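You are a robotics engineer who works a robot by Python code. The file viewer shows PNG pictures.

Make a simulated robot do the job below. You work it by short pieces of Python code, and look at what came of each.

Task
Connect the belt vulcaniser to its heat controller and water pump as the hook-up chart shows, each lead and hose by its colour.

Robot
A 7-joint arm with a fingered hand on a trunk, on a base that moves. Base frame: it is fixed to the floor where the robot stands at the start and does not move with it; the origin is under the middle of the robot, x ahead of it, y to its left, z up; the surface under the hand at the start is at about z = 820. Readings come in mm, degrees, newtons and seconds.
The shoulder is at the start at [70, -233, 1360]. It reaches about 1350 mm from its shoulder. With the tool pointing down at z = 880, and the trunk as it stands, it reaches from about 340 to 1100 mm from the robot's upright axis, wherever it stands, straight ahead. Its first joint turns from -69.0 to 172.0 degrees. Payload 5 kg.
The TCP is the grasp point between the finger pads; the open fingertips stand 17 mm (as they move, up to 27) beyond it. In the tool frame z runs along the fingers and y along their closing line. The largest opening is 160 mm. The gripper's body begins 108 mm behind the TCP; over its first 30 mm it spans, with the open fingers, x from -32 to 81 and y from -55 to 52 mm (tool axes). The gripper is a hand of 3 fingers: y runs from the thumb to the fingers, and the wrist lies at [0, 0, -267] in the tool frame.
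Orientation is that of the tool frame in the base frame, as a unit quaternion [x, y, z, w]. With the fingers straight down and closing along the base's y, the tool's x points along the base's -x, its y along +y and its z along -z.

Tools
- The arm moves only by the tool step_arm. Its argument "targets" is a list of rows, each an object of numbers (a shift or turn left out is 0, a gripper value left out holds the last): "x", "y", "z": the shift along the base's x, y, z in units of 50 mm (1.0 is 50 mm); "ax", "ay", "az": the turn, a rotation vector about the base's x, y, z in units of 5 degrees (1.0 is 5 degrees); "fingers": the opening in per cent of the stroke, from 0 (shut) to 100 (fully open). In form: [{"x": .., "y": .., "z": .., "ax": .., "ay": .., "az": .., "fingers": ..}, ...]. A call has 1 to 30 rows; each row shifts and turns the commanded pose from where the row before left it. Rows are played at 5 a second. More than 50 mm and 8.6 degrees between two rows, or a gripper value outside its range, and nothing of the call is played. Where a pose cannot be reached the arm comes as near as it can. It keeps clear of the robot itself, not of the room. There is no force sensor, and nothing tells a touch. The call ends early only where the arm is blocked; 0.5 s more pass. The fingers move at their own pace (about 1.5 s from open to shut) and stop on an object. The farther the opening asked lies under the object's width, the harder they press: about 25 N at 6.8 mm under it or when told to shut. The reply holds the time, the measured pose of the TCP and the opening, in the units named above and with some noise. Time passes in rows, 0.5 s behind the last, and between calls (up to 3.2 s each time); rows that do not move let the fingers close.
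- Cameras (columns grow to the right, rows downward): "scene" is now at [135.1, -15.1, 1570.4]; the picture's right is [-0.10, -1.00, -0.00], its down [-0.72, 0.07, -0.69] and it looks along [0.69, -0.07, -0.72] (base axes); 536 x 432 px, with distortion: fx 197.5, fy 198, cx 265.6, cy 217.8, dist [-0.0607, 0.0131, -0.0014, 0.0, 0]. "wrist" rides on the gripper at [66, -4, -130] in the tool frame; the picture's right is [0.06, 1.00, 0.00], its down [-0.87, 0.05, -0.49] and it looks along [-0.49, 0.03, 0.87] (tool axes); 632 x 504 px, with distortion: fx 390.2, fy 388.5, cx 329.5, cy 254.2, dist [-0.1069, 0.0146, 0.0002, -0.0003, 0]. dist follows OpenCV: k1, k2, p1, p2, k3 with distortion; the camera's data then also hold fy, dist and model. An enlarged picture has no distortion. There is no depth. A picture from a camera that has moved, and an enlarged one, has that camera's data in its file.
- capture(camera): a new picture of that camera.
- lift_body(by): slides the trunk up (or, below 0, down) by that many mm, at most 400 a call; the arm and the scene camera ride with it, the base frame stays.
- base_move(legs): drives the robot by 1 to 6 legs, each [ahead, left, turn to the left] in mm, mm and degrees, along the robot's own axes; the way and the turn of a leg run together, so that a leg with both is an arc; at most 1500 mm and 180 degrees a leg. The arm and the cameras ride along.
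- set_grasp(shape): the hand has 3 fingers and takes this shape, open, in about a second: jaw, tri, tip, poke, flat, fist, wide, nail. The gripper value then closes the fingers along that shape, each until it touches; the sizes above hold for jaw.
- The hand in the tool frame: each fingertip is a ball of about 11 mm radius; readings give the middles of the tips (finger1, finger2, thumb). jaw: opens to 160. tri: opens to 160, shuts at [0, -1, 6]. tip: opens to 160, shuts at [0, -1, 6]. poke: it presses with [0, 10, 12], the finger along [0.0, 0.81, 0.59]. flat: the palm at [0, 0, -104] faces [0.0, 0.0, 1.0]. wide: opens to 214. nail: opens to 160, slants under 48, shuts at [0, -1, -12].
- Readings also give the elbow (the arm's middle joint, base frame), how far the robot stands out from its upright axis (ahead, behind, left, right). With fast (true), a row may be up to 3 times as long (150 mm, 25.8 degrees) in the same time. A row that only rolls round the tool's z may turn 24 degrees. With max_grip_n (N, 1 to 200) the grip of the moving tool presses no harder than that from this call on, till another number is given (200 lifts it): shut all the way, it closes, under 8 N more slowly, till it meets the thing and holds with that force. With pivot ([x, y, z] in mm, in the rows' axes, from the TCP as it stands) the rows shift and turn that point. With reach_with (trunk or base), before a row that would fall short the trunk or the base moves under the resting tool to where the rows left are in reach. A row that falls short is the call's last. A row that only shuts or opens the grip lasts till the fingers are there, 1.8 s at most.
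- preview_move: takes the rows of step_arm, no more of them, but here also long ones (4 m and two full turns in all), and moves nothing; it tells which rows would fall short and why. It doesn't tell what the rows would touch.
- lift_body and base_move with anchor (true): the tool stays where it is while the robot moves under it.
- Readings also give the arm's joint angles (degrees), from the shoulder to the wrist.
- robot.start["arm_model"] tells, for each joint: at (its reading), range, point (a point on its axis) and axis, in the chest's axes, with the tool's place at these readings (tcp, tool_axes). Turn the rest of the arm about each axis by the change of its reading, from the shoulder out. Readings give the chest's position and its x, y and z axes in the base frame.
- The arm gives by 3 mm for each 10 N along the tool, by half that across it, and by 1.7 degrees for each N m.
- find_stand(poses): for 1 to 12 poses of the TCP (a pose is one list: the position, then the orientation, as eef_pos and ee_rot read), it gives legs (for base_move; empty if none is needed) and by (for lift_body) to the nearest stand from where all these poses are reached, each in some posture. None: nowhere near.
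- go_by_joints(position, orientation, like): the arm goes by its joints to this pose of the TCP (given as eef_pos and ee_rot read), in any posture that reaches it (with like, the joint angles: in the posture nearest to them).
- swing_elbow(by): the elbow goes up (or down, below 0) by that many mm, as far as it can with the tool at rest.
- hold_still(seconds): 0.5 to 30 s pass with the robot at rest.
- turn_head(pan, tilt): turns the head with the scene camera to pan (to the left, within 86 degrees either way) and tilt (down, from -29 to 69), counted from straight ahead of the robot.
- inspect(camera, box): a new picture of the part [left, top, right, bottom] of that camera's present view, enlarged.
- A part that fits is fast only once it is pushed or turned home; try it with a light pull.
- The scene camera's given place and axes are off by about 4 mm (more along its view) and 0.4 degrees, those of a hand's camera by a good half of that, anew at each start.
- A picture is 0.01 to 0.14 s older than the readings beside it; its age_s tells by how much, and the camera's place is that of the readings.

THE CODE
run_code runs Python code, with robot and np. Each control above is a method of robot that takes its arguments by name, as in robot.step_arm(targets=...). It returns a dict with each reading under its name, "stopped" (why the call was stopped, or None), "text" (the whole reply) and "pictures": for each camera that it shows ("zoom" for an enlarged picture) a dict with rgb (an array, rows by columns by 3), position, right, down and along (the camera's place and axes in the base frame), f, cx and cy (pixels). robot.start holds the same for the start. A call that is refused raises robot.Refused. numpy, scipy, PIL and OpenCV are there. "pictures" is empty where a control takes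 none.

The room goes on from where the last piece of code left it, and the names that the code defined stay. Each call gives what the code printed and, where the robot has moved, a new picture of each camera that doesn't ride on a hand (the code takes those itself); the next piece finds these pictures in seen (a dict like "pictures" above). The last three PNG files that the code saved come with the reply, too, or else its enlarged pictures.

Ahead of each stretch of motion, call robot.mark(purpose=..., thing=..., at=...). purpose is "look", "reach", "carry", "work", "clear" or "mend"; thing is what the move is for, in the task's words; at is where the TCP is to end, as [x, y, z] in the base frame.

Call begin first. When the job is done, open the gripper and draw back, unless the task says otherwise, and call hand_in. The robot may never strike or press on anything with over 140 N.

Request:
begin()

```text
The code runs in /workdir/runs/start0.
time_s: 0.0
eef_pos: [578.1, -386.5, 1238.3]
ee_rot: [0.0, 1.0, 0.001, -0.001]
grip_width: 159.8
shape: jaw
fingertips: [[15.5, 89.7, 7.0], [-15.3, 90.1, 6.7], [0.0, -92.0, 5.3]]
joint angles: [-14.2, 142.3, 15.2, 126.8, -50.7, 34.2, 63.6]
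elbow: [216.3, -567.9, 1786.6]
trunk travel left (down, up): [-750.0, 190.0]
robot x, y, heading: [-4.0, -2.2, 0.1]
stands out: [641.0, 280.0, 280.0, 674.0]
chest position: [3.7, -5.4, 1359.6]
chest axes: [[1.0, 0.0, -0.0028], [0.0, 1.0, 0.0045], [0.0028, -0.0045, 1.0]]
head pan, tilt: [-5.7, 46.3]
at 0 s; pictures: scene
```

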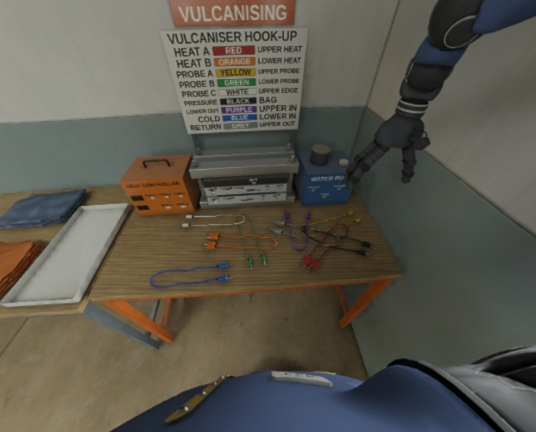

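```python
from PIL import Image
import cv2, json
print(robot.start.keys())
print(robot.start['arm_model'])
def save(p,name):
    Image.fromarray(p['rgb']).save(name)
Z={}
for n,b in dict(chart=[150,0,320,140],dev=[110,130,370,230],leads=[140,195,400,300]).items():
    r=robot.inspect(camera='scene',box=b)
    p=r['pictures']['zoom']; Z[n]=p
    print(n,p['rgb'].shape,{k:v for k,v in p.items() if k!='rgb'})
    save(p,n+'.png')
```

```text
dict_keys(['stopped', 'text', 'time_s', 'eef_pos', 'ee_rot', 'grip_width', 'shape', 'fingertips', 'joint angles', 'elbow', 'trunk travel left (down, up)', 'robot x, y, heading', 'stands out', 'chest position', 'chest axes', 'head pan, tilt', 'pictures', 'arm_model'])
{'at': [-14.21, 142.3, 15.2, 126.8, -50.66, 34.24, 63.62], 'range': [[-66.0, 170.0], [-23.0, 147.0], [-147.0, 147.0], [2.0, 144.0], [-84.0, 84.0], [-115.0, 115.0], [-172.0, 172.0]], 'point': [[66.2, -139.2, 1.4], [66.2, -227.1, 1.7], [98.5, -329.6, 131.5], [210.8, -560.8, 431.3], [521.0, -349.6, 230.0], [568.9, -373.8, 152.5], [569.1, -374.3, 97.5]], 'axis': [[0.0, -1.0, 0.0045], [-0.9701, 0.0011, 0.2428], [0.1921, -0.6081, 0.7703], [-0.1111, 0.7664, 0.6327], [0.7379, -0.3629, 0.5691], [0.4445, 0.8958, -0.0051], [0.0047, -0.008, -1.0]], 'slides': [False, False, False, False, False, False, False], 'tcp': [570.1, -376.0, -114.2], 'tool_axes': [[-1.0, 0.0002, -0.0047], [0.0002, 1.0, -0.008], [0.0047, -0.008, -1.0]]}
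chart (434, 536, 3) {'position': array([ 135.1,  -15.1, 1570.4]), 'right': array([-0.0991, -0.9951, -0.0042]), 'down': array([-0.721 ,  0.0747, -0.6889]), 'along': array([ 0.6858, -0.0653, -0.7248]), 'f': 560.0, 'cx': 361.0, 'cy': 655.7, 'age_s': 0.04}
dev (434, 536, 3) {'position': array([ 135.1,  -15.1, 1570.4]), 'right': array([-0.0991, -0.9951, -0.0042]), 'down': array([-0.721 ,  0.0747, -0.6889]), 'along': array([ 0.6858, -0.0653, -0.7248]), 'f': 392.6, 'cx': 322.9, 'cy': 294.7, 'age_s': 0.04}
leads (434, 536, 3) {'position': array([ 135.1,  -15.1, 1570.4]), 'right': array([-0.0991, -0.9951, -0.0042]), 'down': array([-0.721 ,  0.0747, -0.6889]), 'along': array([ 0.6858, -0.0653, -0.7248]), 'f': 392.9, 'cx': 258.4, 'cy': 155.1, 'age_s': 0.04}
at 0 s; pictures: chart.png, dev.png, leads.png
```

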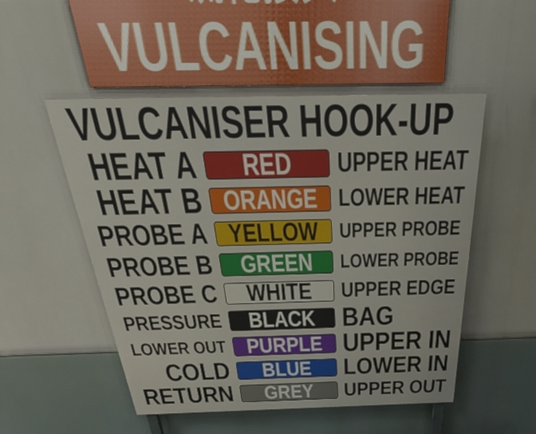

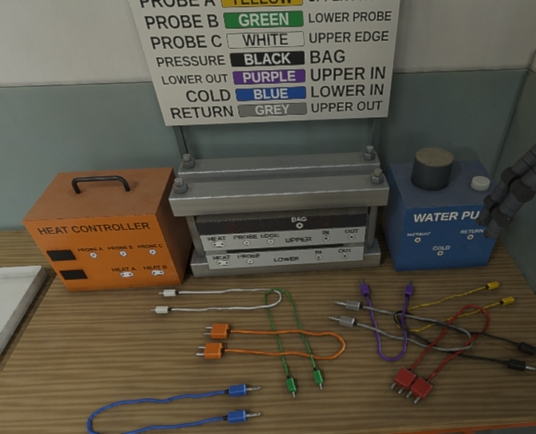

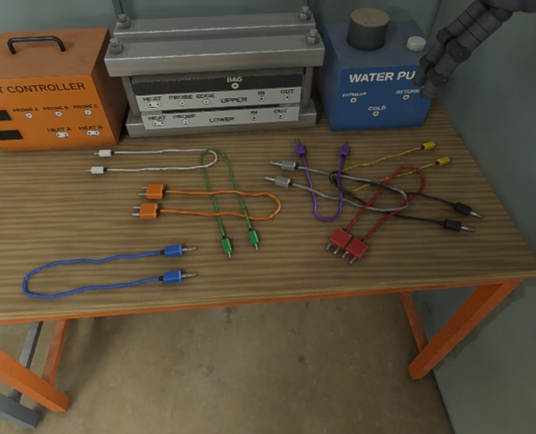

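```python
def zoom(cam,b,n):
    r=robot.inspect(camera=cam,box=b)
    p=r['pictures']['zoom']; Z[n]=p
    print(n,p['rgb'].shape,{k:(np.round(v,3).tolist() if k!='rgb' else 0) for k,v in p.items() if k!='rgb'})
    save(p,n+'.png'); return p
zoom('scene',[118,155,208,228],'ctl')
zoom('scene',[196,150,300,228],'vul')
zoom('scene',[285,140,375,213],'pump')
```

```text
ctl (434, 536, 3) {'position': [135.1, -15.1, 1570.4], 'right': [-0.099, -0.995, -0.004], 'down': [-0.721, 0.075, -0.689], 'along': [0.686, -0.065, -0.725], 'f': 1113.0, 'cx': 862.2, 'cy': 369.2, 'age_s': 0.04}
vul (434, 536, 3) {'position': [135.1, -15.1, 1570.4], 'right': [-0.099, -0.995, -0.004], 'down': [-0.721, 0.075, -0.689], 'along': [0.686, -0.065, -0.725], 'f': 1006.7, 'cx': 359.1, 'cy': 365.1, 'age_s': 0.04}
pump (434, 536, 3) {'position': [135.1, -15.1, 1570.4], 'right': [-0.099, -0.995, -0.004], 'down': [-0.721, 0.075, -0.689], 'along': [0.686, -0.065, -0.725], 'f': 1140.2, 'cx': -112.0, 'cy': 460.1, 'age_s': 0.04}
at 0 s; pictures: ctl.png, vul.png, pump.png
```

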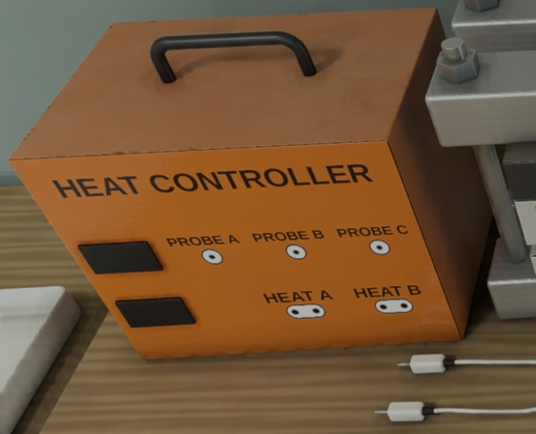

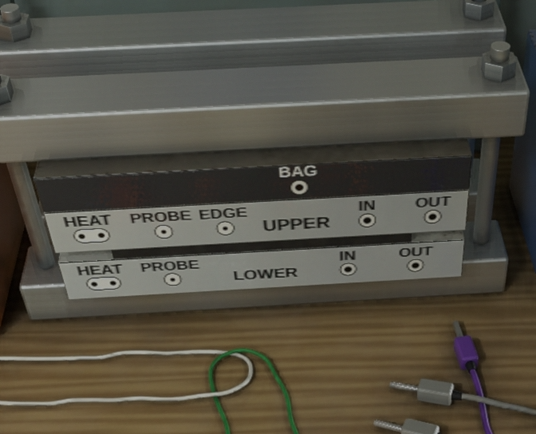

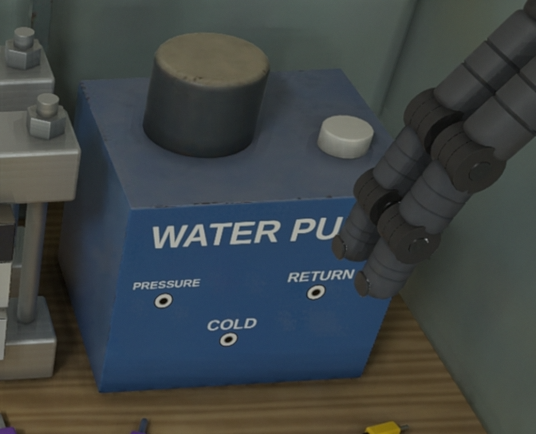

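```python
zoom('scene',[175,205,285,280],'l1')
zoom('scene',[265,200,380,280],'l2')
zoom('scene',[140,235,250,305],'l3')
```

```text
l1 (434, 536, 3) {'position': [135.1, -15.1, 1570.4], 'right': [-0.099, -0.995, -0.004], 'down': [-0.721, 0.075, -0.689], 'along': [0.686, -0.065, -0.725], 'f': 946.1, 'cx': 442.2, 'cy': 95.9, 'age_s': 0.04}
l2 (434, 536, 3) {'position': [135.1, -15.1, 1570.4], 'right': [-0.099, -0.995, -0.004], 'down': [-0.721, 0.075, -0.689], 'along': [0.686, -0.065, -0.725], 'f': 896.4, 'cx': 2.7, 'cy': 112.8, 'age_s': 0.04}
l3 (434, 536, 3) {'position': [135.1, -15.1, 1570.4], 'right': [-0.099, -0.995, -0.004], 'down': [-0.721, 0.075, -0.689], 'along': [0.686, -0.065, -0.725], 'f': 924.5, 'cx': 609.1, 'cy': -34.8, 'age_s': 0.04}
at 0 s; pictures: l1.png, l2.png, l3.png
```

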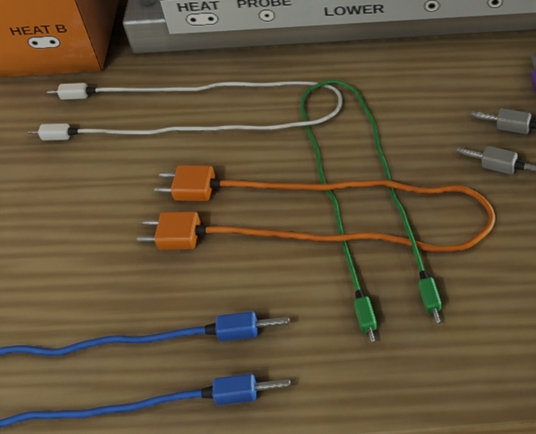

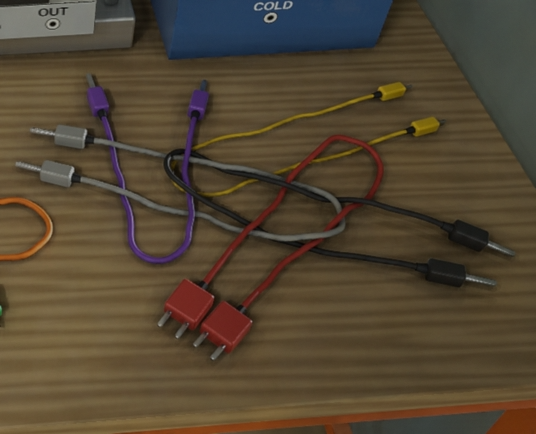

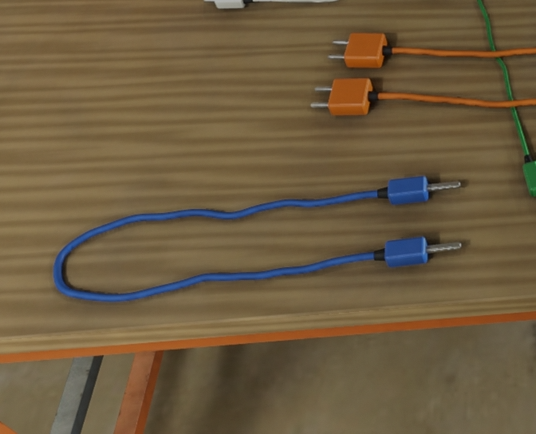

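```python
from scipy.spatial.transform import Rotation as Rot
np.set_printoptions(precision=1,suppress=True,linewidth=160)
def ray(p,u,v):
    if 'dist' in p and p['dist'] is not None:
        K=np.array([[p['f'],0,p['cx']],[0,p.get('fy',p['f']),p['cy']],[0,0,1.]])
        xy=cv2.undistortPointsIter(np.array([[[u,v]]],float),K,np.array(p['dist'],float),None,None,(3,50,1e-9))[0,0]
    else:
        xy=[(u-p['cx'])/p['f'],(v-p['cy'])/p['f']]
    d=xy[0]*np.array(p['right'])+xy[1]*np.array(p['down'])+np.array(p['along'])
    return np.array(p['position'],float),d/np.linalg.norm(d)
def onz(p,u,v,z):
    o,d=ray(p,u,v); return o+d*(z-o[2])/d[2]
def onx(p,u,v,x):
    o,d=ray(p,u,v); return o+d*(x-o[0])/d[0]
def proj(p,P):
    P=np.atleast_2d(P)-p['position']
    c=np.stack([P@p['right'],P@p['down'],P@p['along']],1)
    x=c[:,0]/c[:,2]; y=c[:,1]/c[:,2]
    if 'dist' in p and p['dist'] is not None:
        k1,k2,p1,p2,k3=p['dist']; r2=x*x+y*y; s=1+k1*r2+k2*r2*r2+k3*r2**3
        x,y=x*s+2*p1*x*y+p2*(r2+2*x*x), y*s+p1*(r2+2*y*y)+2*p2*x*y
    return np.stack([x*p['f']+p['cx'],y*p.get('fy',p['f'])+p['cy']],1)
for n,pts in dict(ctl=[(145,360),(463,340)],vul=[(27,319),(507,293)],pump=[(99,391),(362,376)],l1=[(72,91),(54,131),(192,182),(177,229),(237,325),(235,388),(366,312),(430,294)],l2=[(98,99),(199,103),(71,137),(58,174),(391,91),(425,126),(469,235),(446,272),(189,303),(226,325)]).items():
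    for q in pts: print(n,q,onz(Z[n],*q,820 if n in('ctl','vul','pump') else 828))
print(onz(robot.start['pictures']['scene'],400,273,820),onz(robot.start['pictures']['scene'],90,297,820),onz(robot.start['pictures']['scene'],355,195,820))
r=robot.capture(camera='wrist'); p=r['pictures']['wrist']; W0=p
print({k:v for k,v in p.items() if k!='rgb'}); save(p,'w.png'); print(r['text'])
```

```text
ctl (145, 360) [926.6 587.5 820. ]
ctl (463, 340) [922.8 293.1 820. ]
vul (27, 319) [950.2 266.4 820. ]
vul (507, 293) [ 937.4 -255.8  820. ]
pump (99, 391) [ 915.5 -293.8  820. ]
pump (362, 376) [ 910.  -553.1  820. ]
l1 (72, 91) [886.5 318.8 828. ]
l1 (54, 131) [829.  327.8 828. ]
l1 (192, 182) [745.3 178.1 828. ]
l1 (177, 229) [689.  187.7 828. ]
l1 (237, 325) [579.1 125.4 828. ]
l1 (235, 388) [519.5 124.2 828. ]
l1 (366, 312) [580.5  11.8 828. ]
l1 (430, 294) [593.1 -46.6 828. ]
l2 (98, 99) [ 848.1 -194.   828. ]
l2 (199, 103) [ 829.7 -308.7  828. ]
l2 (71, 137) [ 792.7 -154.   828. ]
l2 (58, 174) [ 741.3 -132.   828. ]
l2 (391, 91) [ 825.8 -536.1  828. ]
l2 (425, 126) [ 768.3 -552.1  828. ]
l2 (469, 235) [ 619.8 -533.1  828. ]
l2 (446, 272) [ 579.8 -490.8  828. ]
l2 (189, 303) [ 571.3 -233.3  828. ]
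l2 (226, 325) [ 544.7 -261.9  828. ]
[ 465.5 -616.7  820. ] [486.3 650.8 820. ] [ 975.6 -630.4  820. ]
{'position': array([ 510.5, -389.7, 1367.9]), 'right': array([-0.1,  1. ,  0. ]), 'down': array([0.9, 0.1, 0.5]), 'along': array([ 0.5,  0. , -0.9]), 'f': 390.2, 'cx': 329.5, 'cy': 254.2, 'fy': 388.5, 'dist': array([-0.1,  0. ,  0. , -0. ,  0. ]), 'model': 'radial', 'age_s': 0.031}
taken
at 0 s; pictures: w.png
```

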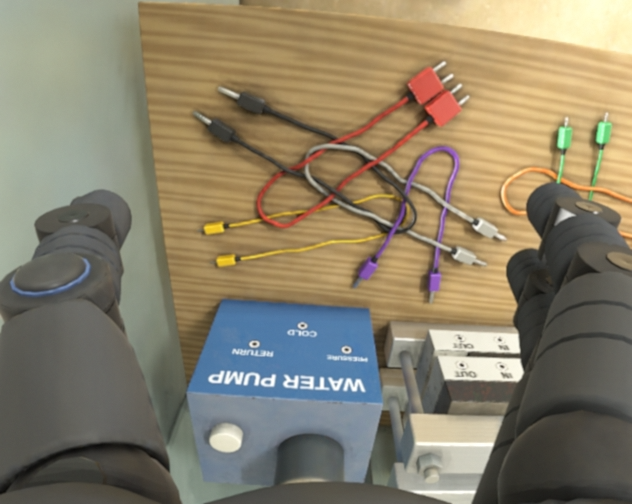

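```python
np.set_printoptions(precision=2,suppress=True,linewidth=160)
zoom('wrist',[385,45,491,130],'wred')
zoom('wrist',[180,70,286,155],'wblk')
zoom('wrist',[526,100,632,185],'wgrn')
```

```text
wred (504, 632, 3) {'position': [510.5, -389.7, 1367.9], 'right': [-0.063, 0.998, 0.001], 'down': [0.869, 0.054, 0.492], 'along': [0.49, 0.032, -0.871], 'f': 2069.1, 'cx': -285.0, 'cy': 1174.8, 'age_s': 0.031}
wblk (504, 632, 3) {'position': [510.5, -389.7, 1367.9], 'right': [-0.063, 0.998, 0.001], 'down': [0.869, 0.054, 0.492], 'along': [0.49, 0.032, -0.871], 'f': 2128.9, 'cx': 860.7, 'cy': 1052.4, 'age_s': 0.031}
wgrn (504, 632, 3) {'position': [510.5, -389.7, 1367.9], 'right': [-0.063, 0.998, 0.001], 'down': [0.869, 0.054, 0.492], 'along': [0.49, 0.032, -0.871], 'f': 1926.7, 'cx': -1002.1, 'cy': 847.8, 'age_s': 0.031}
at 0 s; pictures: wred.png, wblk.png, wgrn.png
```

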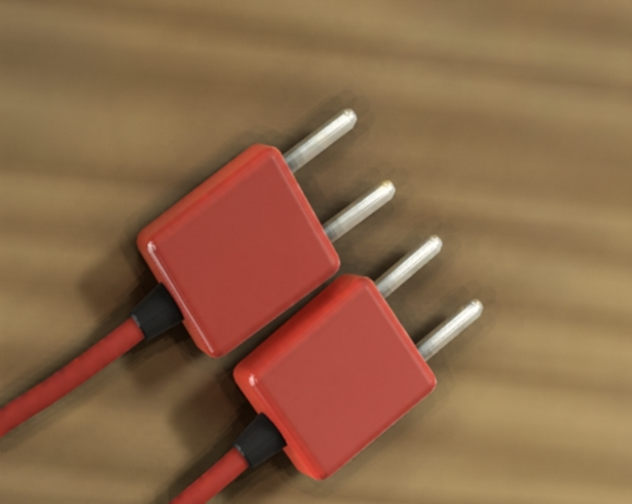

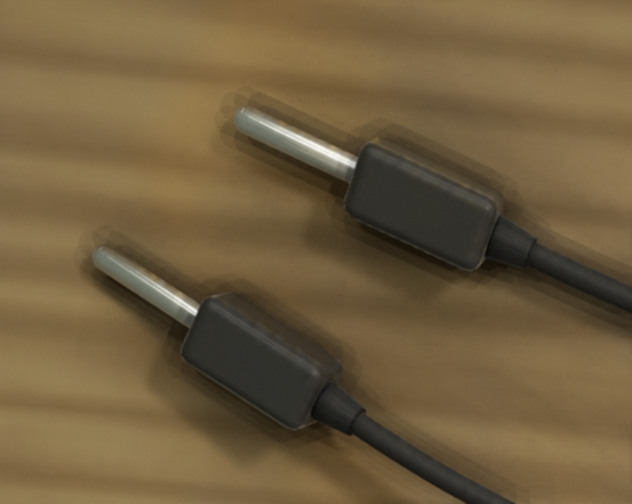

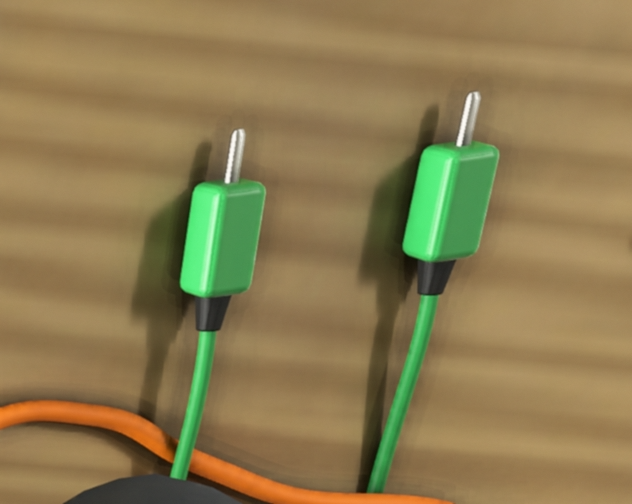

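```python
zoom('wrist',[410,205,530,310],'wgry')
zoom('wrist',[170,195,276,280],'wyel')
zoom('wrist',[250,110,470,290],'wtangle')
```

```text
wgry (504, 632, 3) {'position': [510.5, -389.7, 1367.9], 'right': [-0.063, 0.998, 0.001], 'down': [0.869, 0.054, 0.492], 'along': [0.49, 0.032, -0.871], 'f': 1807.4, 'cx': -350.9, 'cy': 236.3, 'age_s': 0.031}
wyel (504, 632, 3) {'position': [510.5, -389.7, 1367.9], 'right': [-0.063, 0.998, 0.001], 'down': [0.869, 0.054, 0.492], 'along': [0.49, 0.032, -0.871], 'f': 2259.1, 'cx': 942.4, 'cy': 351.4, 'age_s': 0.031}
wtangle (504, 632, 3) {'position': [510.5, -389.7, 1367.9], 'right': [-0.063, 0.998, 0.001], 'down': [0.869, 0.054, 0.492], 'along': [0.49, 0.032, -0.871], 'f': 1059.0, 'cx': 229.4, 'cy': 405.1, 'age_s': 0.031}
at 0 s; pictures: wgry.png, wyel.png, wtangle.png
```

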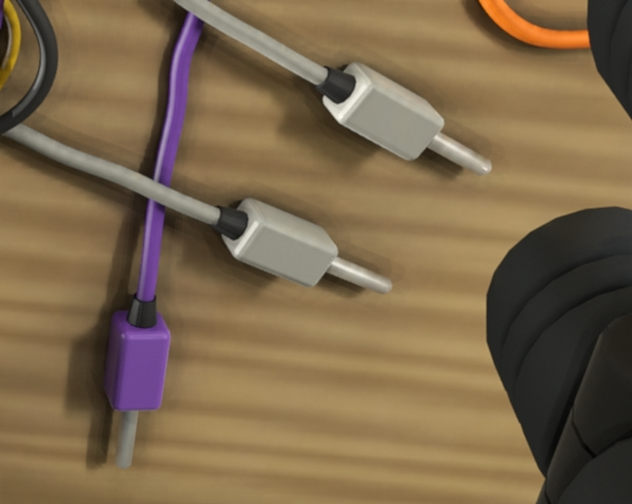

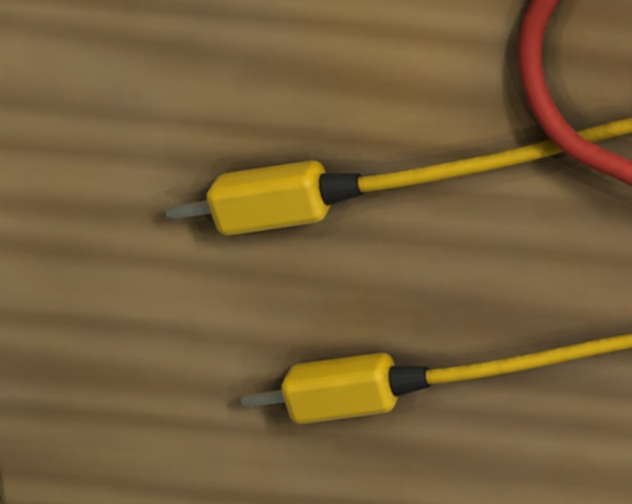

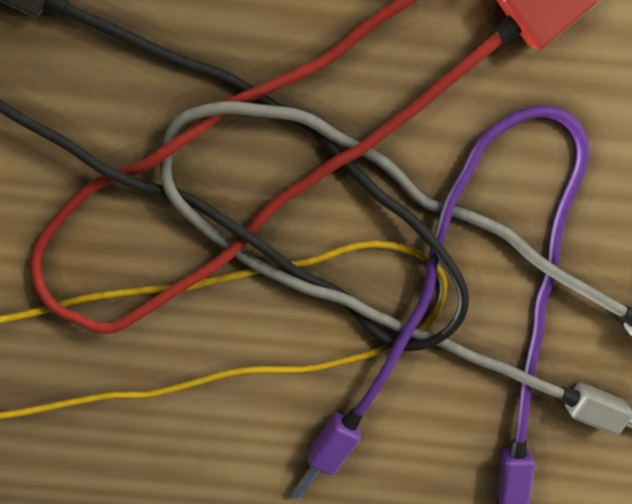

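```python
zoom('wrist',[205,285,385,428],'wpump')
zoom('wrist',[380,310,550,504],'wvul')
zoom('scene',[330,70,470,200],'hand')
```

```text
wpump (504, 632, 3) {'position': [510.5, -389.7, 1367.9], 'right': [-0.063, 0.998, 0.001], 'down': [0.869, 0.054, 0.492], 'along': [0.49, 0.032, -0.871], 'f': 1317.1, 'cx': 437.0, 'cy': -104.6, 'age_s': 0.031}
wvul (504, 632, 3) {'position': [510.5, -389.7, 1367.9], 'right': [-0.063, 0.998, 0.001], 'down': [0.869, 0.054, 0.492], 'along': [0.49, 0.032, -0.871], 'f': 907.3, 'cx': -22.4, 'cy': -131.0, 'age_s': 0.031}
hand (434, 536, 3) {'position': [135.1, -15.1, 1570.4], 'right': [-0.099, -0.995, -0.004], 'down': [-0.721, 0.075, -0.689], 'along': [0.686, -0.065, -0.725], 'f': 615.1, 'cx': -173.6, 'cy': 489.3, 'age_s': 0.04}
at 0 s; pictures: wpump.png, wvul.png, hand.png
```

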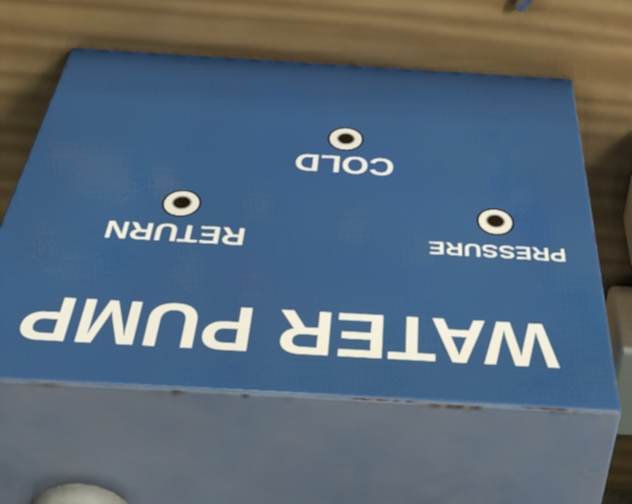

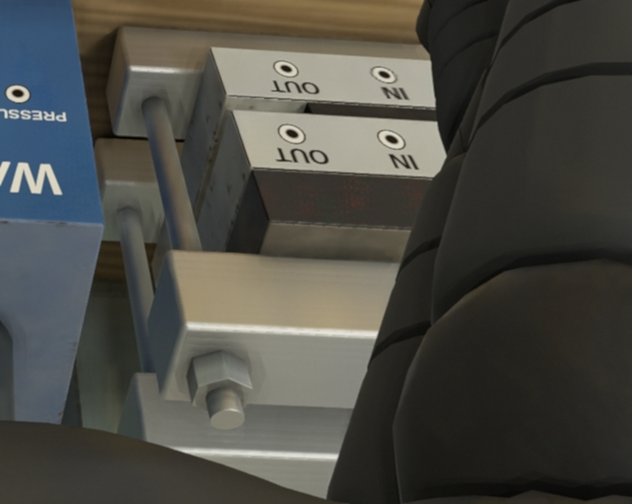

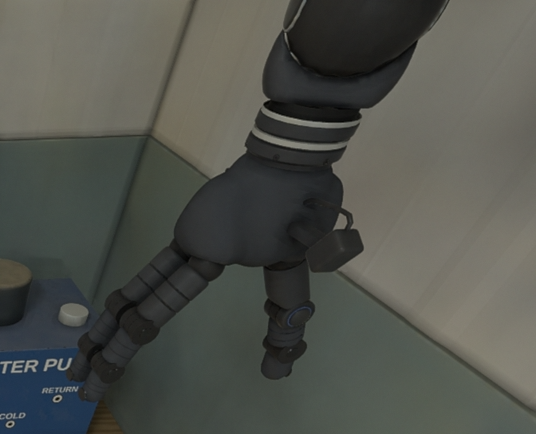

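```python
def tri(obs):
    A=np.zeros((3,3)); b=np.zeros(3); L=[]
    for p,u,v in obs:
        o,d=ray(p,u,v); M=np.eye(3)-np.outer(d,d); A+=M; b+=M@o; L.append((o,M))
    X=np.linalg.solve(A,b)
    return X,[round(float(np.linalg.norm(M@(X-o))),1) for o,M in L]
T={'cold':[('pump',228,339),('wpump',345,138)],'press':[('pump',163,301),('wpump',495,221)],'ret':[('pump',316,292),('wpump',181,202)],
'pumpBL':[('pump',99,391),('wpump',572,80)],'pumpBR':[('pump',362,376),('wpump',71,48)],'pumpTL':[('pump',131,209),('wpump',620,411)],
'lout':[('vul',415,265),('wvul',286,68)],'lin':[('vul',348,269),('wvul',384,74)],'uout':[('vul',432,216),('wvul',291,133)],'uin':[('vul',367,220),('wvul',391,139)],
'beam_bot':[('vul',525,136),('wvul',169,251)],'beam_top':[('vul',529,88),('wvul',187,324)],
'redpin':[('l2',214,358),('wred',352,115)],'redpin4':[('l2',160,326),('wred',479,305)],'blkpin':[('l2',495,285),('wblk',237,118)],'blkpin2':[('l2',515,254),('wblk',95,255)],
'grnpin':[('l1',438,321),('wgrn',239,131)],'grypin':[('l2',16,163),('wgry',490,168)],'yelpin':[('l2',448,122),('wyel',168,213)]}
for k,o in T.items(): print(k,*tri([(Z[n],u,v) for n,u,v in o]))
```

```text
cold [ 918.91 -408.25  876.31] [3.5, 3.5]
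press [ 920.09 -338.17  926.33] [3.4, 3.4]
ret [ 915.1  -477.1   928.95] [3.5, 3.5]
pumpBL [ 921.71 -293.91  818.38] [3.4, 3.4]
pumpBR [ 915.22 -552.1   820.11] [4.5, 4.5]
pumpTL [ 919.82 -294.06 1026.67] [2.7, 2.7]
lout [ 924.99 -148.45  884.46] [2.9, 2.9]
lin [926.37 -78.59 884.15] [2.9, 2.9]
uout [ 925.24 -163.62  946.51] [2.4, 2.4]
uin [926.45 -98.54 946.21] [2.6, 2.6]
beam_bot [ 943.77 -253.   1022.65] [3.3, 3.3]
beam_top [ 944.26 -251.78 1070.78] [0.2, 0.2]
redpin [ 519.68 -241.26  822.14] [4.5, 4.5]
redpin4 [ 558.81 -200.37  819.39] [4.5, 4.5]
blkpin [ 572.59 -538.29  812.52] [4.6, 4.6]
blkpin2 [ 606.32 -576.39  811.35] [4.8, 4.8]
grnpin [574.02 -50.06 817.87] [3.1, 3.1]
grypin [770.23 -88.37 822.05] [3.3, 3.3]
yelpin [ 784.69 -583.99  819.12] [6.2, 6.2]
at 0 s; pictures: none, as the robot has not moved
```

```python
import time
S0=robot.start['pictures']['scene']
for q in [(365,372),(352,330),(344,295)]: print('floor',onz(S0,*q,0))
zoom('wrist',[260,130,366,215],'t1')
zoom('wrist',[345,170,451,255],'t2')
zoom('scene',[300,230,460,390],'t3')
```

```text
floor [ 186.72 -659.79    0.  ]
floor [ 439.29 -669.31    0.  ]
floor [ 698.   -703.02    0.  ]
t1 (504, 632, 3) {'position': [510.5, -389.7, 1367.9], 'right': [-0.063, 0.998, 0.001], 'down': [0.869, 0.054, 0.492], 'along': [0.49, 0.032, -0.871], 'f': 2257.3, 'cx': 412.9, 'cy': 732.0, 'age_s': 0.031}
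t2 (504, 632, 3) {'position': [510.5, -389.7, 1367.9], 'right': [-0.063, 0.998, 0.001], 'down': [0.869, 0.054, 0.492], 'along': [0.49, 0.032, -0.871], 'f': 2269.8, 'cx': -88.4, 'cy': 499.8, 'age_s': 0.031}
t3 (434, 536, 3) {'position': [135.1, -15.1, 1570.4], 'right': [-0.099, -0.995, -0.004], 'down': [-0.721, 0.075, -0.689], 'along': [0.686, -0.065, -0.725], 'f': 494.3, 'cx': -37.3, 'cy': -30.7, 'age_s': 0.04}
at 0 s; pictures: t1.png, t2.png, t3.png
```

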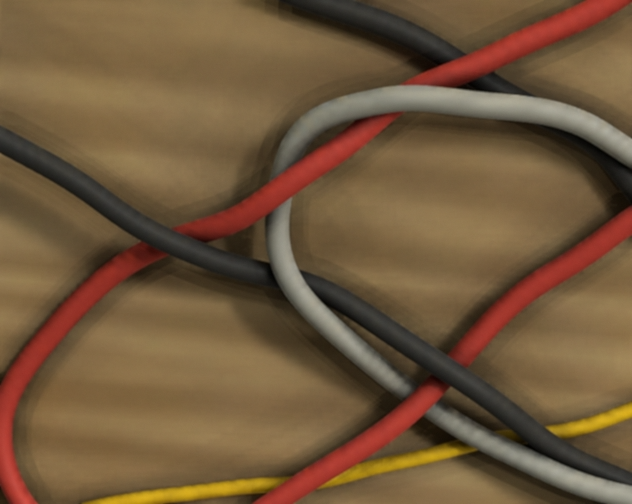

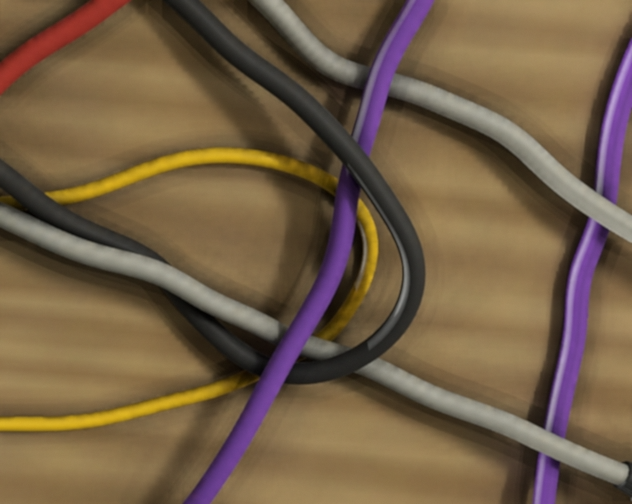

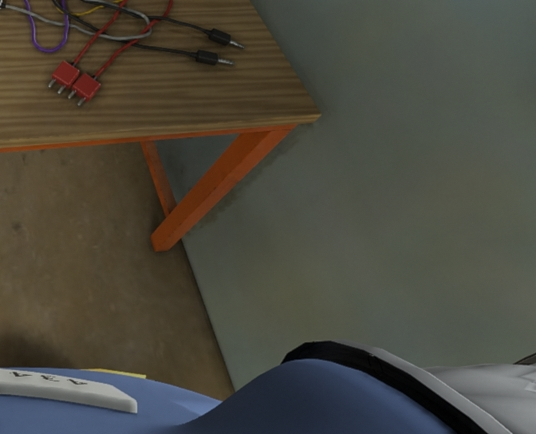

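```python
for q in [(233,390),(183,240)]: print('floor',onz(Z['t3'],*q,0))
sock_px={'PA':('ctl',212,256),'PB':('ctl',296,252),'PC':('ctl',379,247),'HA':('ctl',306,311),'HB':('ctl',393,306),
'UH':('vul',92,235),'UP':('vul',164,232),'UE':('vul',225,228),'UI':('vul',367,220),'UO':('vul',432,216),'BAG':('vul',299,187),
'LH':('vul',103,283),'LP':('vul',173,280),'LI':('vul',348,269),'LO':('vul',415,265),'PR':('pump',163,301),'CO':('pump',228,339),'RE':('pump',316,292)}
SK={}
for k,(n,u,v) in sock_px.items():
    SK[k]=onx(Z[n],u,v,{'ctl':925,'vul':928,'pump':917}[n]); print(k,SK[k])
zoom('scene',[215,205,290,265],'t4')
AM=robot.start['arm_model']
q0=np.radians(AM['at']); PT=np.array(AM['point']); AX=np.array(AM['axis']); AX/=np.linalg.norm(AX,axis=1)[:,None]
QR=np.radians(AM['range']); TCP0=np.array(AM['tcp']); R0=Rot.from_matrix(np.array(AM['tool_axes']).T).as_matrix()
def fk(q):
    R=np.eye(3); t=np.zeros(3); pts=[]; axs=[]
    for i in range(7):
        pts.append(R@PT[i]+t); axs.append(R@AX[i])
        Ri=Rot.from_rotvec(AX[i]*(q[i]-q0[i])).as_matrix()
        t=t+R@(PT[i]-Ri@PT[i]); R=R@Ri
    return R@TCP0+t,R@R0,np.array(pts),np.array(axs)
def Rtool(yaw,tilt,roll=0):
    # yaw: heading of the pin; tilt: fingers lean towards the pin; roll about the pin
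    Rd=np.array([[-1,0,0],[0,1,0],[0,0,-1.]])
    return Rot.from_euler('z',yaw,degrees=True).as_matrix()@Rot.from_euler('x',roll,degrees=True).as_matrix()@Rot.from_euler('y',-tilt,degrees=True).as_matrix()@Rd
print(Rtool(0,30))
def ik(P,R,chest,qs,it=200):
    q=qs.copy(); mid=QR.mean(1); half=(QR[:,1]-QR[:,0])/2
    for k in range(it):
        p,Rc,pts,axs=fk(q)
        e=np.r_[(P-chest-p)/300,Rot.from_matrix(R@Rc.T).as_rotvec()]
        J=np.vstack([np.cross(axs,p-pts).T/300,axs.T])
        Jp=J.T@np.linalg.inv(J@J.T+1e-3*np.eye(6))
        g=-((q-mid)/half)**5*0.05*(k<it-20)
        dq=Jp@e+(np.eye(7)-Jp@J)@g
        dq*=min(1,0.2/max(1e-9,np.abs(dq).max()))
        q=np.clip(q+dq,QR[:,0],QR[:,1])
    return q,np.linalg.norm(e[:3])*300+np.degrees(np.linalg.norm(e[3:])),pts[3]+chest
tests={'PA':([905,490,950],0),'RE':([897,-477,929],0),'LI':([908,-79,884],0),'blue':([519,124,831],-90),'or':([689,188,831],90),'wh':([829,328,831],90),'gr':([580,12,831],180),'red':([571,-233,831],145),'blk':([580,-491,831],-120),'yel':([768,-552,831],-80),'gry':([741,-132,831],58)}
for ch in ([0,250,1360],[0,250,1210]):
    print(ch)
    for k,(P,yaw) in tests.items():
        qs=q0.copy(); qs[6]=np.clip(np.radians(40-yaw),-2.9,2.9)
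        q,e,el=ik(np.array(P,float),Rtool(yaw,30),np.array(ch,float),qs)
        print(k,np.degrees(q).round(0),round(e,1),el.round(0))
```

```text
floor [ 156.58 -667.78    0.  ]
floor [ 486.16 -680.69    0.  ]
PA [925.   476.45 939.77]
PB [925.   406.1  938.08]
PC [925.   335.39 937.55]
HA [925.   422.32 868.73]
HB [925.   344.59 867.46]
UH [928.   171.06 945.49]
UP [928.   101.48 943.37]
UE [928.    41.67 943.37]
UI [928.   -99.4  941.72]
UO [ 928.   -164.94  941.38]
BAG [928.   -33.59 987.13]
LH [928.   172.11 882.83]
LP [928.   101.33 880.39]
LI [928.   -79.58 878.99]
LO [ 928.   -150.05  878.15]
PR [ 917.   -338.86  924.7 ]
CO [ 917.   -409.84  873.79]
RE [ 917.   -481.04  923.24]
t4 (434, 536, 3) {'position': [135.1, -15.1, 1570.4], 'right': [-0.099, -0.995, -0.004], 'down': [-0.721, 0.075, -0.689], 'along': [0.686, -0.065, -0.725], 'f': 1401.2, 'cx': 361.8, 'cy': 93.9, 'age_s': 0.04}
[[-0.87  0.    0.5 ]
 [ 0.    1.    0.  ]
 [-0.5   0.   -0.87]]
[0, 250, 1360]
PA [-66. 147.  65. 100. -64. -23.  99.] 525.2 [ 519. -253. 1549.]
RE [-60. 128.  12.  79. -12.  11.  35.] 0.0 [ 385. -417. 1509.]
LI [-66. 147.  27.  99. -23. -14.  61.] 16.5 [ 518. -268. 1529.]
blue [-66. 147.  54. 128. -84.  -6. 172.] 266.4 [ 520. -257. 1542.]
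or [-66. 147.  31. 110.  -8.   9. -15.] 117.4 [ 519. -266. 1531.]
wh [-66. 147.  43.  94. -14.  16. -10.] 308.0 [ 520. -261. 1536.]
gr [ -66.  147.   34.  105.  -50.   32. -112.] 106.1 [ 519. -265. 1532.]
red [ -64.  135.   12.   98.  -36.   41. -101.] 0.0 [ 447. -366. 1506.]
blk [-66. 130.  15.  94. -61.   1. 157.] 0.1 [ 420. -398. 1482.]
yel [-66. 139.   8.  80. -39.  -1. 119.] 51.4 [ 470. -342. 1504.]
gry [-64. 132.  14. 104.  -3.  10.  -7.] 0.0 [ 424. -391. 1496.]
[0, 250, 1210]
PA [-66. 147.  74.  97. -73. -15.  95.] 464.9 [ 518. -252. 1404.]
RE [-46. 125.  15.  82. -28.  16.  30.] 0.0 [ 324. -434. 1417.]
LI [-58. 141.  36. 103. -38.  -8.  59.] 0.0 [ 460. -315. 1429.]
blue [-66. 147.  62. 132. -84.   5. 172.] 136.0 [ 520. -254. 1397.]
or [-63. 145.  40. 115. -21.  15. -12.] 0.0 [ 500. -278. 1406.]
wh [-66. 147.  52.  95. -27.  21.  -9.] 184.4 [ 520. -257. 1391.]
gr [ -65.  147.   43.  109.  -65.   38. -114.] 2.1 [ 515. -261. 1398.]
red [ -48.  133.   12.  103.  -49.   47. -105.] 0.0 [ 378. -385. 1443.]
blk [-48. 131.   9. 101. -68.   7. 154.] 0.0 [ 366. -397. 1437.]
yel [-55. 131.  16.  85. -55.  -2. 109.] 0.0 [ 397. -392. 1399.]
gry [-48. 125.  17. 110. -18.  16.  -7.] 0.0 [ 338. -427. 1412.]
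at 0 s; pictures: t4.png
```

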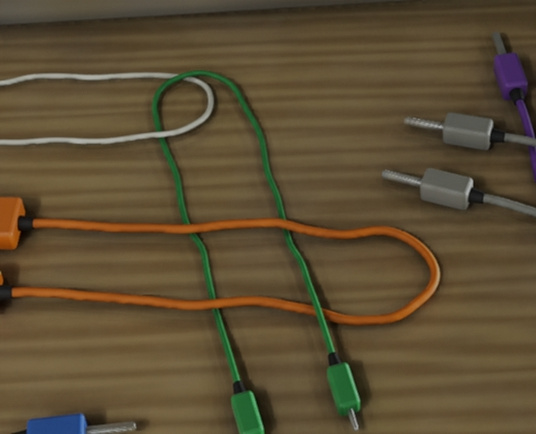

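```python
rng=np.random.default_rng(0)
def margin(q): return np.degrees(np.minimum(q-QR[:,0],QR[:,1]-q)).min()
def best_ik(P,R,ch,n=12):
    out=[]
    for i in range(n):
        qs=QR[:,0]+(QR[:,1]-QR[:,0])*(0.15+0.7*rng.random(7))
        q,e,el=ik(np.array(P,float),R,np.array(ch,float),qs,80)
        if e<1: out.append((margin(q),q,el))
    out.sort(key=lambda t:-t[0]); return out
for ch in ([0,250,1360],[0,250,1500]):
    print(ch)
    for k,(P,yaw) in tests.items():
        o=best_ik(P,Rtool(yaw,30),ch)
        print(k,len(o),*( (round(o[0][0]),np.degrees(o[0][1]).round(0),o[0][2].round(0)) if o else ()))
```

```text
[0, 250, 1360]
PA 6 17 [  94.   -4. -108.   75.  -67.  -20.   79.] [ 624.   96. 1391.]
RE 9 38 [  87.   69. -102.   75.  -46.   -1.    8.] [ 304. -487. 1345.]
LI 7 23 [ 68.  51. -77.  95. -61. -33.  33.] [ 427. -388. 1228.]
blue 0
or 4 31 [ 72.  45. -92. 106. -53.  -0. -33.] [ 471. -347. 1233.]
wh 7 33 [  88.   23. -114.   85.  -37.   14.  -24.] [ 596. -164. 1328.]
gr 3 14 [  99.   33. -133.  102.  -65.   28. -117.] [ 552. -257. 1417.]
red 10 14 [ 97.  -0. 128.  94.  70.  30. -52.] [ 627.   -2. 1409.]
blk 3 15 [  94.   -3.  125.   97.   28.   13. -157.] [ 629.   20. 1385.]
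yel 10 20 [ 20.  32.  11.  82.  -4. -95. -26.] [ 261. -284.  932.]
gry 10 42 [  77.   68. -101.  102.  -42.    4.  -26.] [ 304. -484. 1304.]
[0, 250, 1500]
PA 4 17 [ 40.  -6. -45.  73. -25. -84. -20.] [ 442.  108. 1091.]
RE 11 48 [ 71.  64. -96.  68. -36.  -1.   4.] [ 327. -468. 1412.]
LI 9 44 [  72.   47. -100.   89.  -40.  -29.   31.] [ 453. -365. 1372.]
blue 0
or 8 43 [  68.   41. -102.   97.  -41.   -0.  -41.] [ 480. -316. 1326.]
wh 5 20 [ 54.  20. -69.  69. -64.  -9. -57.] [ 515. -133. 1199.]
gr 3 17 [  86.   30. -130.   91.  -63.   22. -122.] [ 563. -234. 1441.]
red 2 15 [ 85.   2. 132.  83.  68.  24. -48.] [ 623.  -29. 1434.]
blk 7 14 [  52.   -8.   79.   81.   70.  -13. -121.] [ 515.   61. 1165.]
yel 11 37 [ 20.  38.   1.  68. -41. -78.  19.] [ 254. -327. 1103.]
gry 12 46 [ 56.  62. -87.  92. -38.   2. -36.] [ 311. -458. 1343.]
at 0 s; pictures: none, as the robot has not moved
```

```python
from scipy.optimize import least_squares
qn=np.radians([65,45,-90,90,-40,-10,20])
def ik2(P,R,ch,qs):
    mid=QR.mean(1); half=(QR[:,1]-QR[:,0])/2
    def f(q):
        p,Rc,_,_=fk(q)
        return np.r_[(P-ch-p),Rot.from_matrix(R@Rc.T).as_rotvec()*200,((q-mid)/half)**4*1.0]
    s=least_squares(f,np.clip(qs,QR[:,0]+.01,QR[:,1]-.01),bounds=(QR[:,0],QR[:,1]),max_nfev=60)
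    return s.x,np.linalg.norm(s.fun[:6]),fk(s.x)[2][3]+ch
t0=time.time()
for ch in ([0,300,1500],[0,400,1500],[0,400,1400],[80,400,1500],[0,480,1500]):
    s=''
    for k,(P,yaw) in tests.items():
        qs=qn.copy(); qs[6]=np.radians(np.clip(30-yaw*0.85,-160,160))
        q,e,el=ik2(np.array(P,float),Rtool(yaw,30),np.array(ch,float),qs)
        s+=f' {k}:{margin(q):.0f}'+(f'(e{e:.0f})' if e>1 else '')
    print(ch,s)
print(time.time()-t0)
```

```text
[0, 300, 1500]  PA:18 RE:42 LI:39 blue:0(e47) or:34 wh:33 gr:16 red:17 blk:11 yel:26 gry:42
[0, 400, 1500]  PA:23 RE:40 LI:42 blue:0(e29) or:34 wh:33 gr:15 red:15 blk:13 yel:32 gry:40
[0, 400, 1400]  PA:21 RE:34 LI:34 blue:0(e40) or:31 wh:31 gr:13 red:10 blk:8 yel:25 gry:36
[80, 400, 1500]  PA:21 RE:43 LI:44 blue:0(e48) or:35 wh:34 gr:15 red:15 blk:14 yel:33 gry:46
[0, 480, 1500]  PA:24 RE:18 LI:45 blue:0(e11) or:33 wh:32 gr:14 red:14 blk:16 yel:14 gry:38
7.878666877746582
at 0 s; pictures: none, as the robot has not moved
```

```python
zoom('wrist',[290,305,396,390],'c0a'); zoom('wrist',[430,320,536,405],'c0b'); zoom('wrist',[200,305,306,390],'c0c')
robot.mark(purpose='reach',thing='leads and hoses on the bench',at=[578,-6,1378])
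r=robot.base_move(legs=[[0,380,0]]); print(r['text'])
r=robot.lift_body(by=140); print(r['text'])
W1=robot.capture(camera='wrist')['pictures']['wrist']; save(W1,'w.png')
```

```text
c0a (504, 632, 3) {'position': [510.5, -389.7, 1367.9], 'right': [-0.063, 0.998, 0.001], 'down': [0.869, 0.054, 0.492], 'along': [0.49, 0.032, -0.871], 'f': 2249.9, 'cx': 236.5, 'cy': -295.0, 'age_s': 0.031}
c0b (504, 632, 3) {'position': [510.5, -389.7, 1367.9], 'right': [-0.063, 0.998, 0.001], 'down': [0.869, 0.054, 0.492], 'along': [0.49, 0.032, -0.871], 'f': 2133.4, 'cx': -554.5, 'cy': -364.9, 'age_s': 0.031}
c0c (504, 632, 3) {'position': [510.5, -389.7, 1367.9], 'right': [-0.063, 0.998, 0.001], 'down': [0.869, 0.054, 0.492], 'along': [0.49, 0.032, -0.871], 'f': 2218.4, 'cx': 760.1, 'cy': -290.9, 'age_s': 0.031}
time_s: 2.5
eef_pos: [577.7, -11.5, 1236.1]
ee_rot: [0.0, 1.0, 0.002, -0.001]
grip_width: 159.9
shape: jaw
fingertips: [[15.0, 89.6, 6.5], [-15.0, 90.1, 6.9], [0.0, -92.0, 5.3]]
joint angles: [-14.2, 142.1, 15.0, 126.7, -50.7, 34.2, 63.4]
elbow: [215.8, -189.1, 1786.1]
trunk travel left (down, up): [-750.0, 190.0]
robot x, y, heading: [0.2, 379.6, -0.0]
stands out: [641.0, 280.0, 280.0, 678.0]
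chest position: [4.0, 371.0, 1358.9]
chest axes: [[1.0, -0.0004, -0.0028], [0.0004, 1.0, 0.0058], [0.0028, -0.0058, 1.0]]
head pan, tilt: [-5.7, 46.3]
time_s: 4.8
eef_pos: [576.6, -9.3, 1376.6]
ee_rot: [0.0, 1.0, 0.001, -0.001]
grip_width: 159.9
shape: jaw
fingertips: [[15.0, 89.6, 6.5], [-15.0, 90.1, 6.9], [0.0, -92.0, 5.3]]
joint angles: [-14.2, 142.2, 15.2, 126.8, -50.7, 34.2, 63.6]
elbow: [215.1, -191.4, 1926.9]
trunk travel left (down, up): [-890.0, 50.0]
robot x, y, heading: [-0.2, 378.6, -0.1]
stands out: [641.0, 280.0, 280.0, 676.0]
chest position: [4.6, 371.8, 1498.8]
chest axes: [[1.0, -0.0006, -0.003], [0.0006, 1.0, 0.0046], [0.003, -0.0046, 1.0]]
head pan, tilt: [-5.7, 46.3]
at 5 s; pictures: scene, c0b.png, c0c.png, w.png
```

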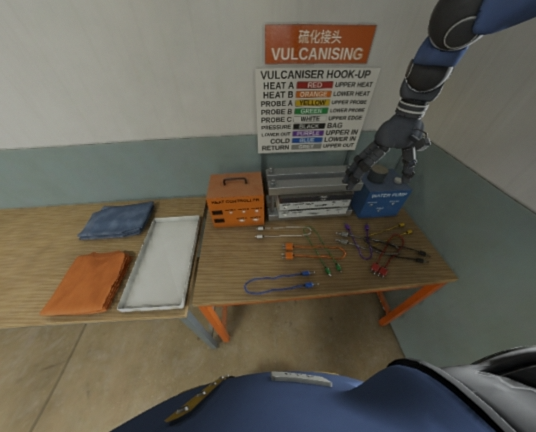

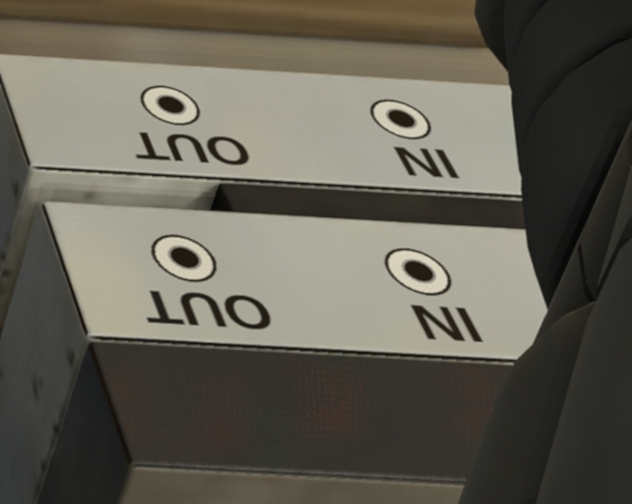

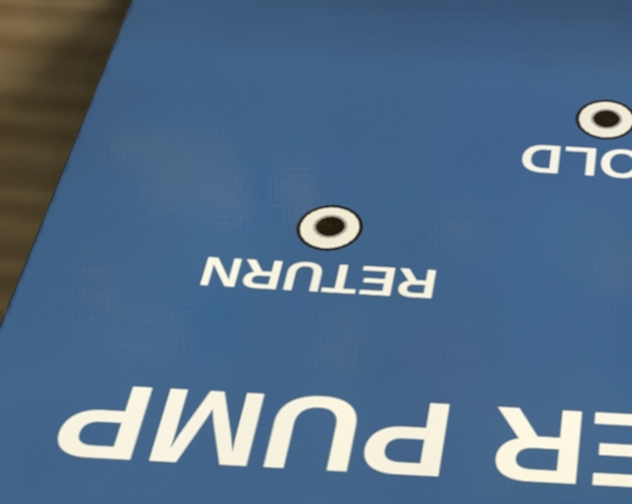

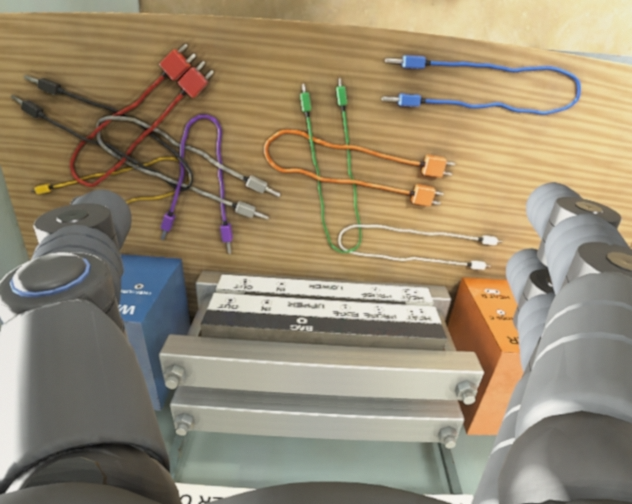

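```python
for i in range(5):
    r=robot.capture(camera='wrist'); p=r['pictures']['wrist']; print(r.keys() if i==0 else '',p['position'],np.round(p['along'],4).tolist(),p['age_s'])
S1=seen['scene']; print(S1['position'],S1['along'])
zoom('wrist',[400,135,506,220],'w1or')
zoom('wrist',[190,165,296,260],'w1pu')
zoom('wrist',[355,35,461,120],'w1bl')
```

```text
dict_keys(['stopped', 'text', 'taken', 'pictures']) [ 511.4  -13.4 1506.5] [0.4901, 0.0324, -0.8711] 0.019
 [ 511.4  -13.4 1506.5] [0.4901, 0.0324, -0.8711] 0.019
 [ 511.4  -13.4 1506.5] [0.4901, 0.0324, -0.8711] 0.019
 [ 511.4  -13.4 1506.5] [0.4901, 0.0324, -0.8711] 0.019
 [ 511.4  -13.4 1506.5] [0.4901, 0.0324, -0.8711] 0.019
[ 135.9  362.2 1710. ] [ 0.69 -0.07 -0.72]
w1or (504, 632, 3) {'position': [511.4, -13.4, 1506.5], 'right': [-0.062, 0.998, 0.002], 'down': [0.87, 0.053, 0.491], 'along': [0.49, 0.032, -0.871], 'f': 2201.8, 'cx': -399.1, 'cy': 698.9, 'age_s': 0.019}
w1pu (504, 632, 3) {'position': [511.4, -13.4, 1506.5], 'right': [-0.062, 0.998, 0.002], 'down': [0.87, 0.053, 0.491], 'along': [0.49, 0.032, -0.871], 'f': 2022.3, 'cx': 771.4, 'cy': 473.5, 'age_s': 0.019}
w1bl (504, 632, 3) {'position': [511.4, -13.4, 1506.5], 'right': [-0.062, 0.998, 0.002], 'down': [0.87, 0.053, 0.491], 'along': [0.49, 0.032, -0.871], 'f': 2077.4, 'cx': -121.0, 'cy': 1231.4, 'age_s': 0.019}
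at 5 s; pictures: w1or.png, w1pu.png, w1bl.png
```

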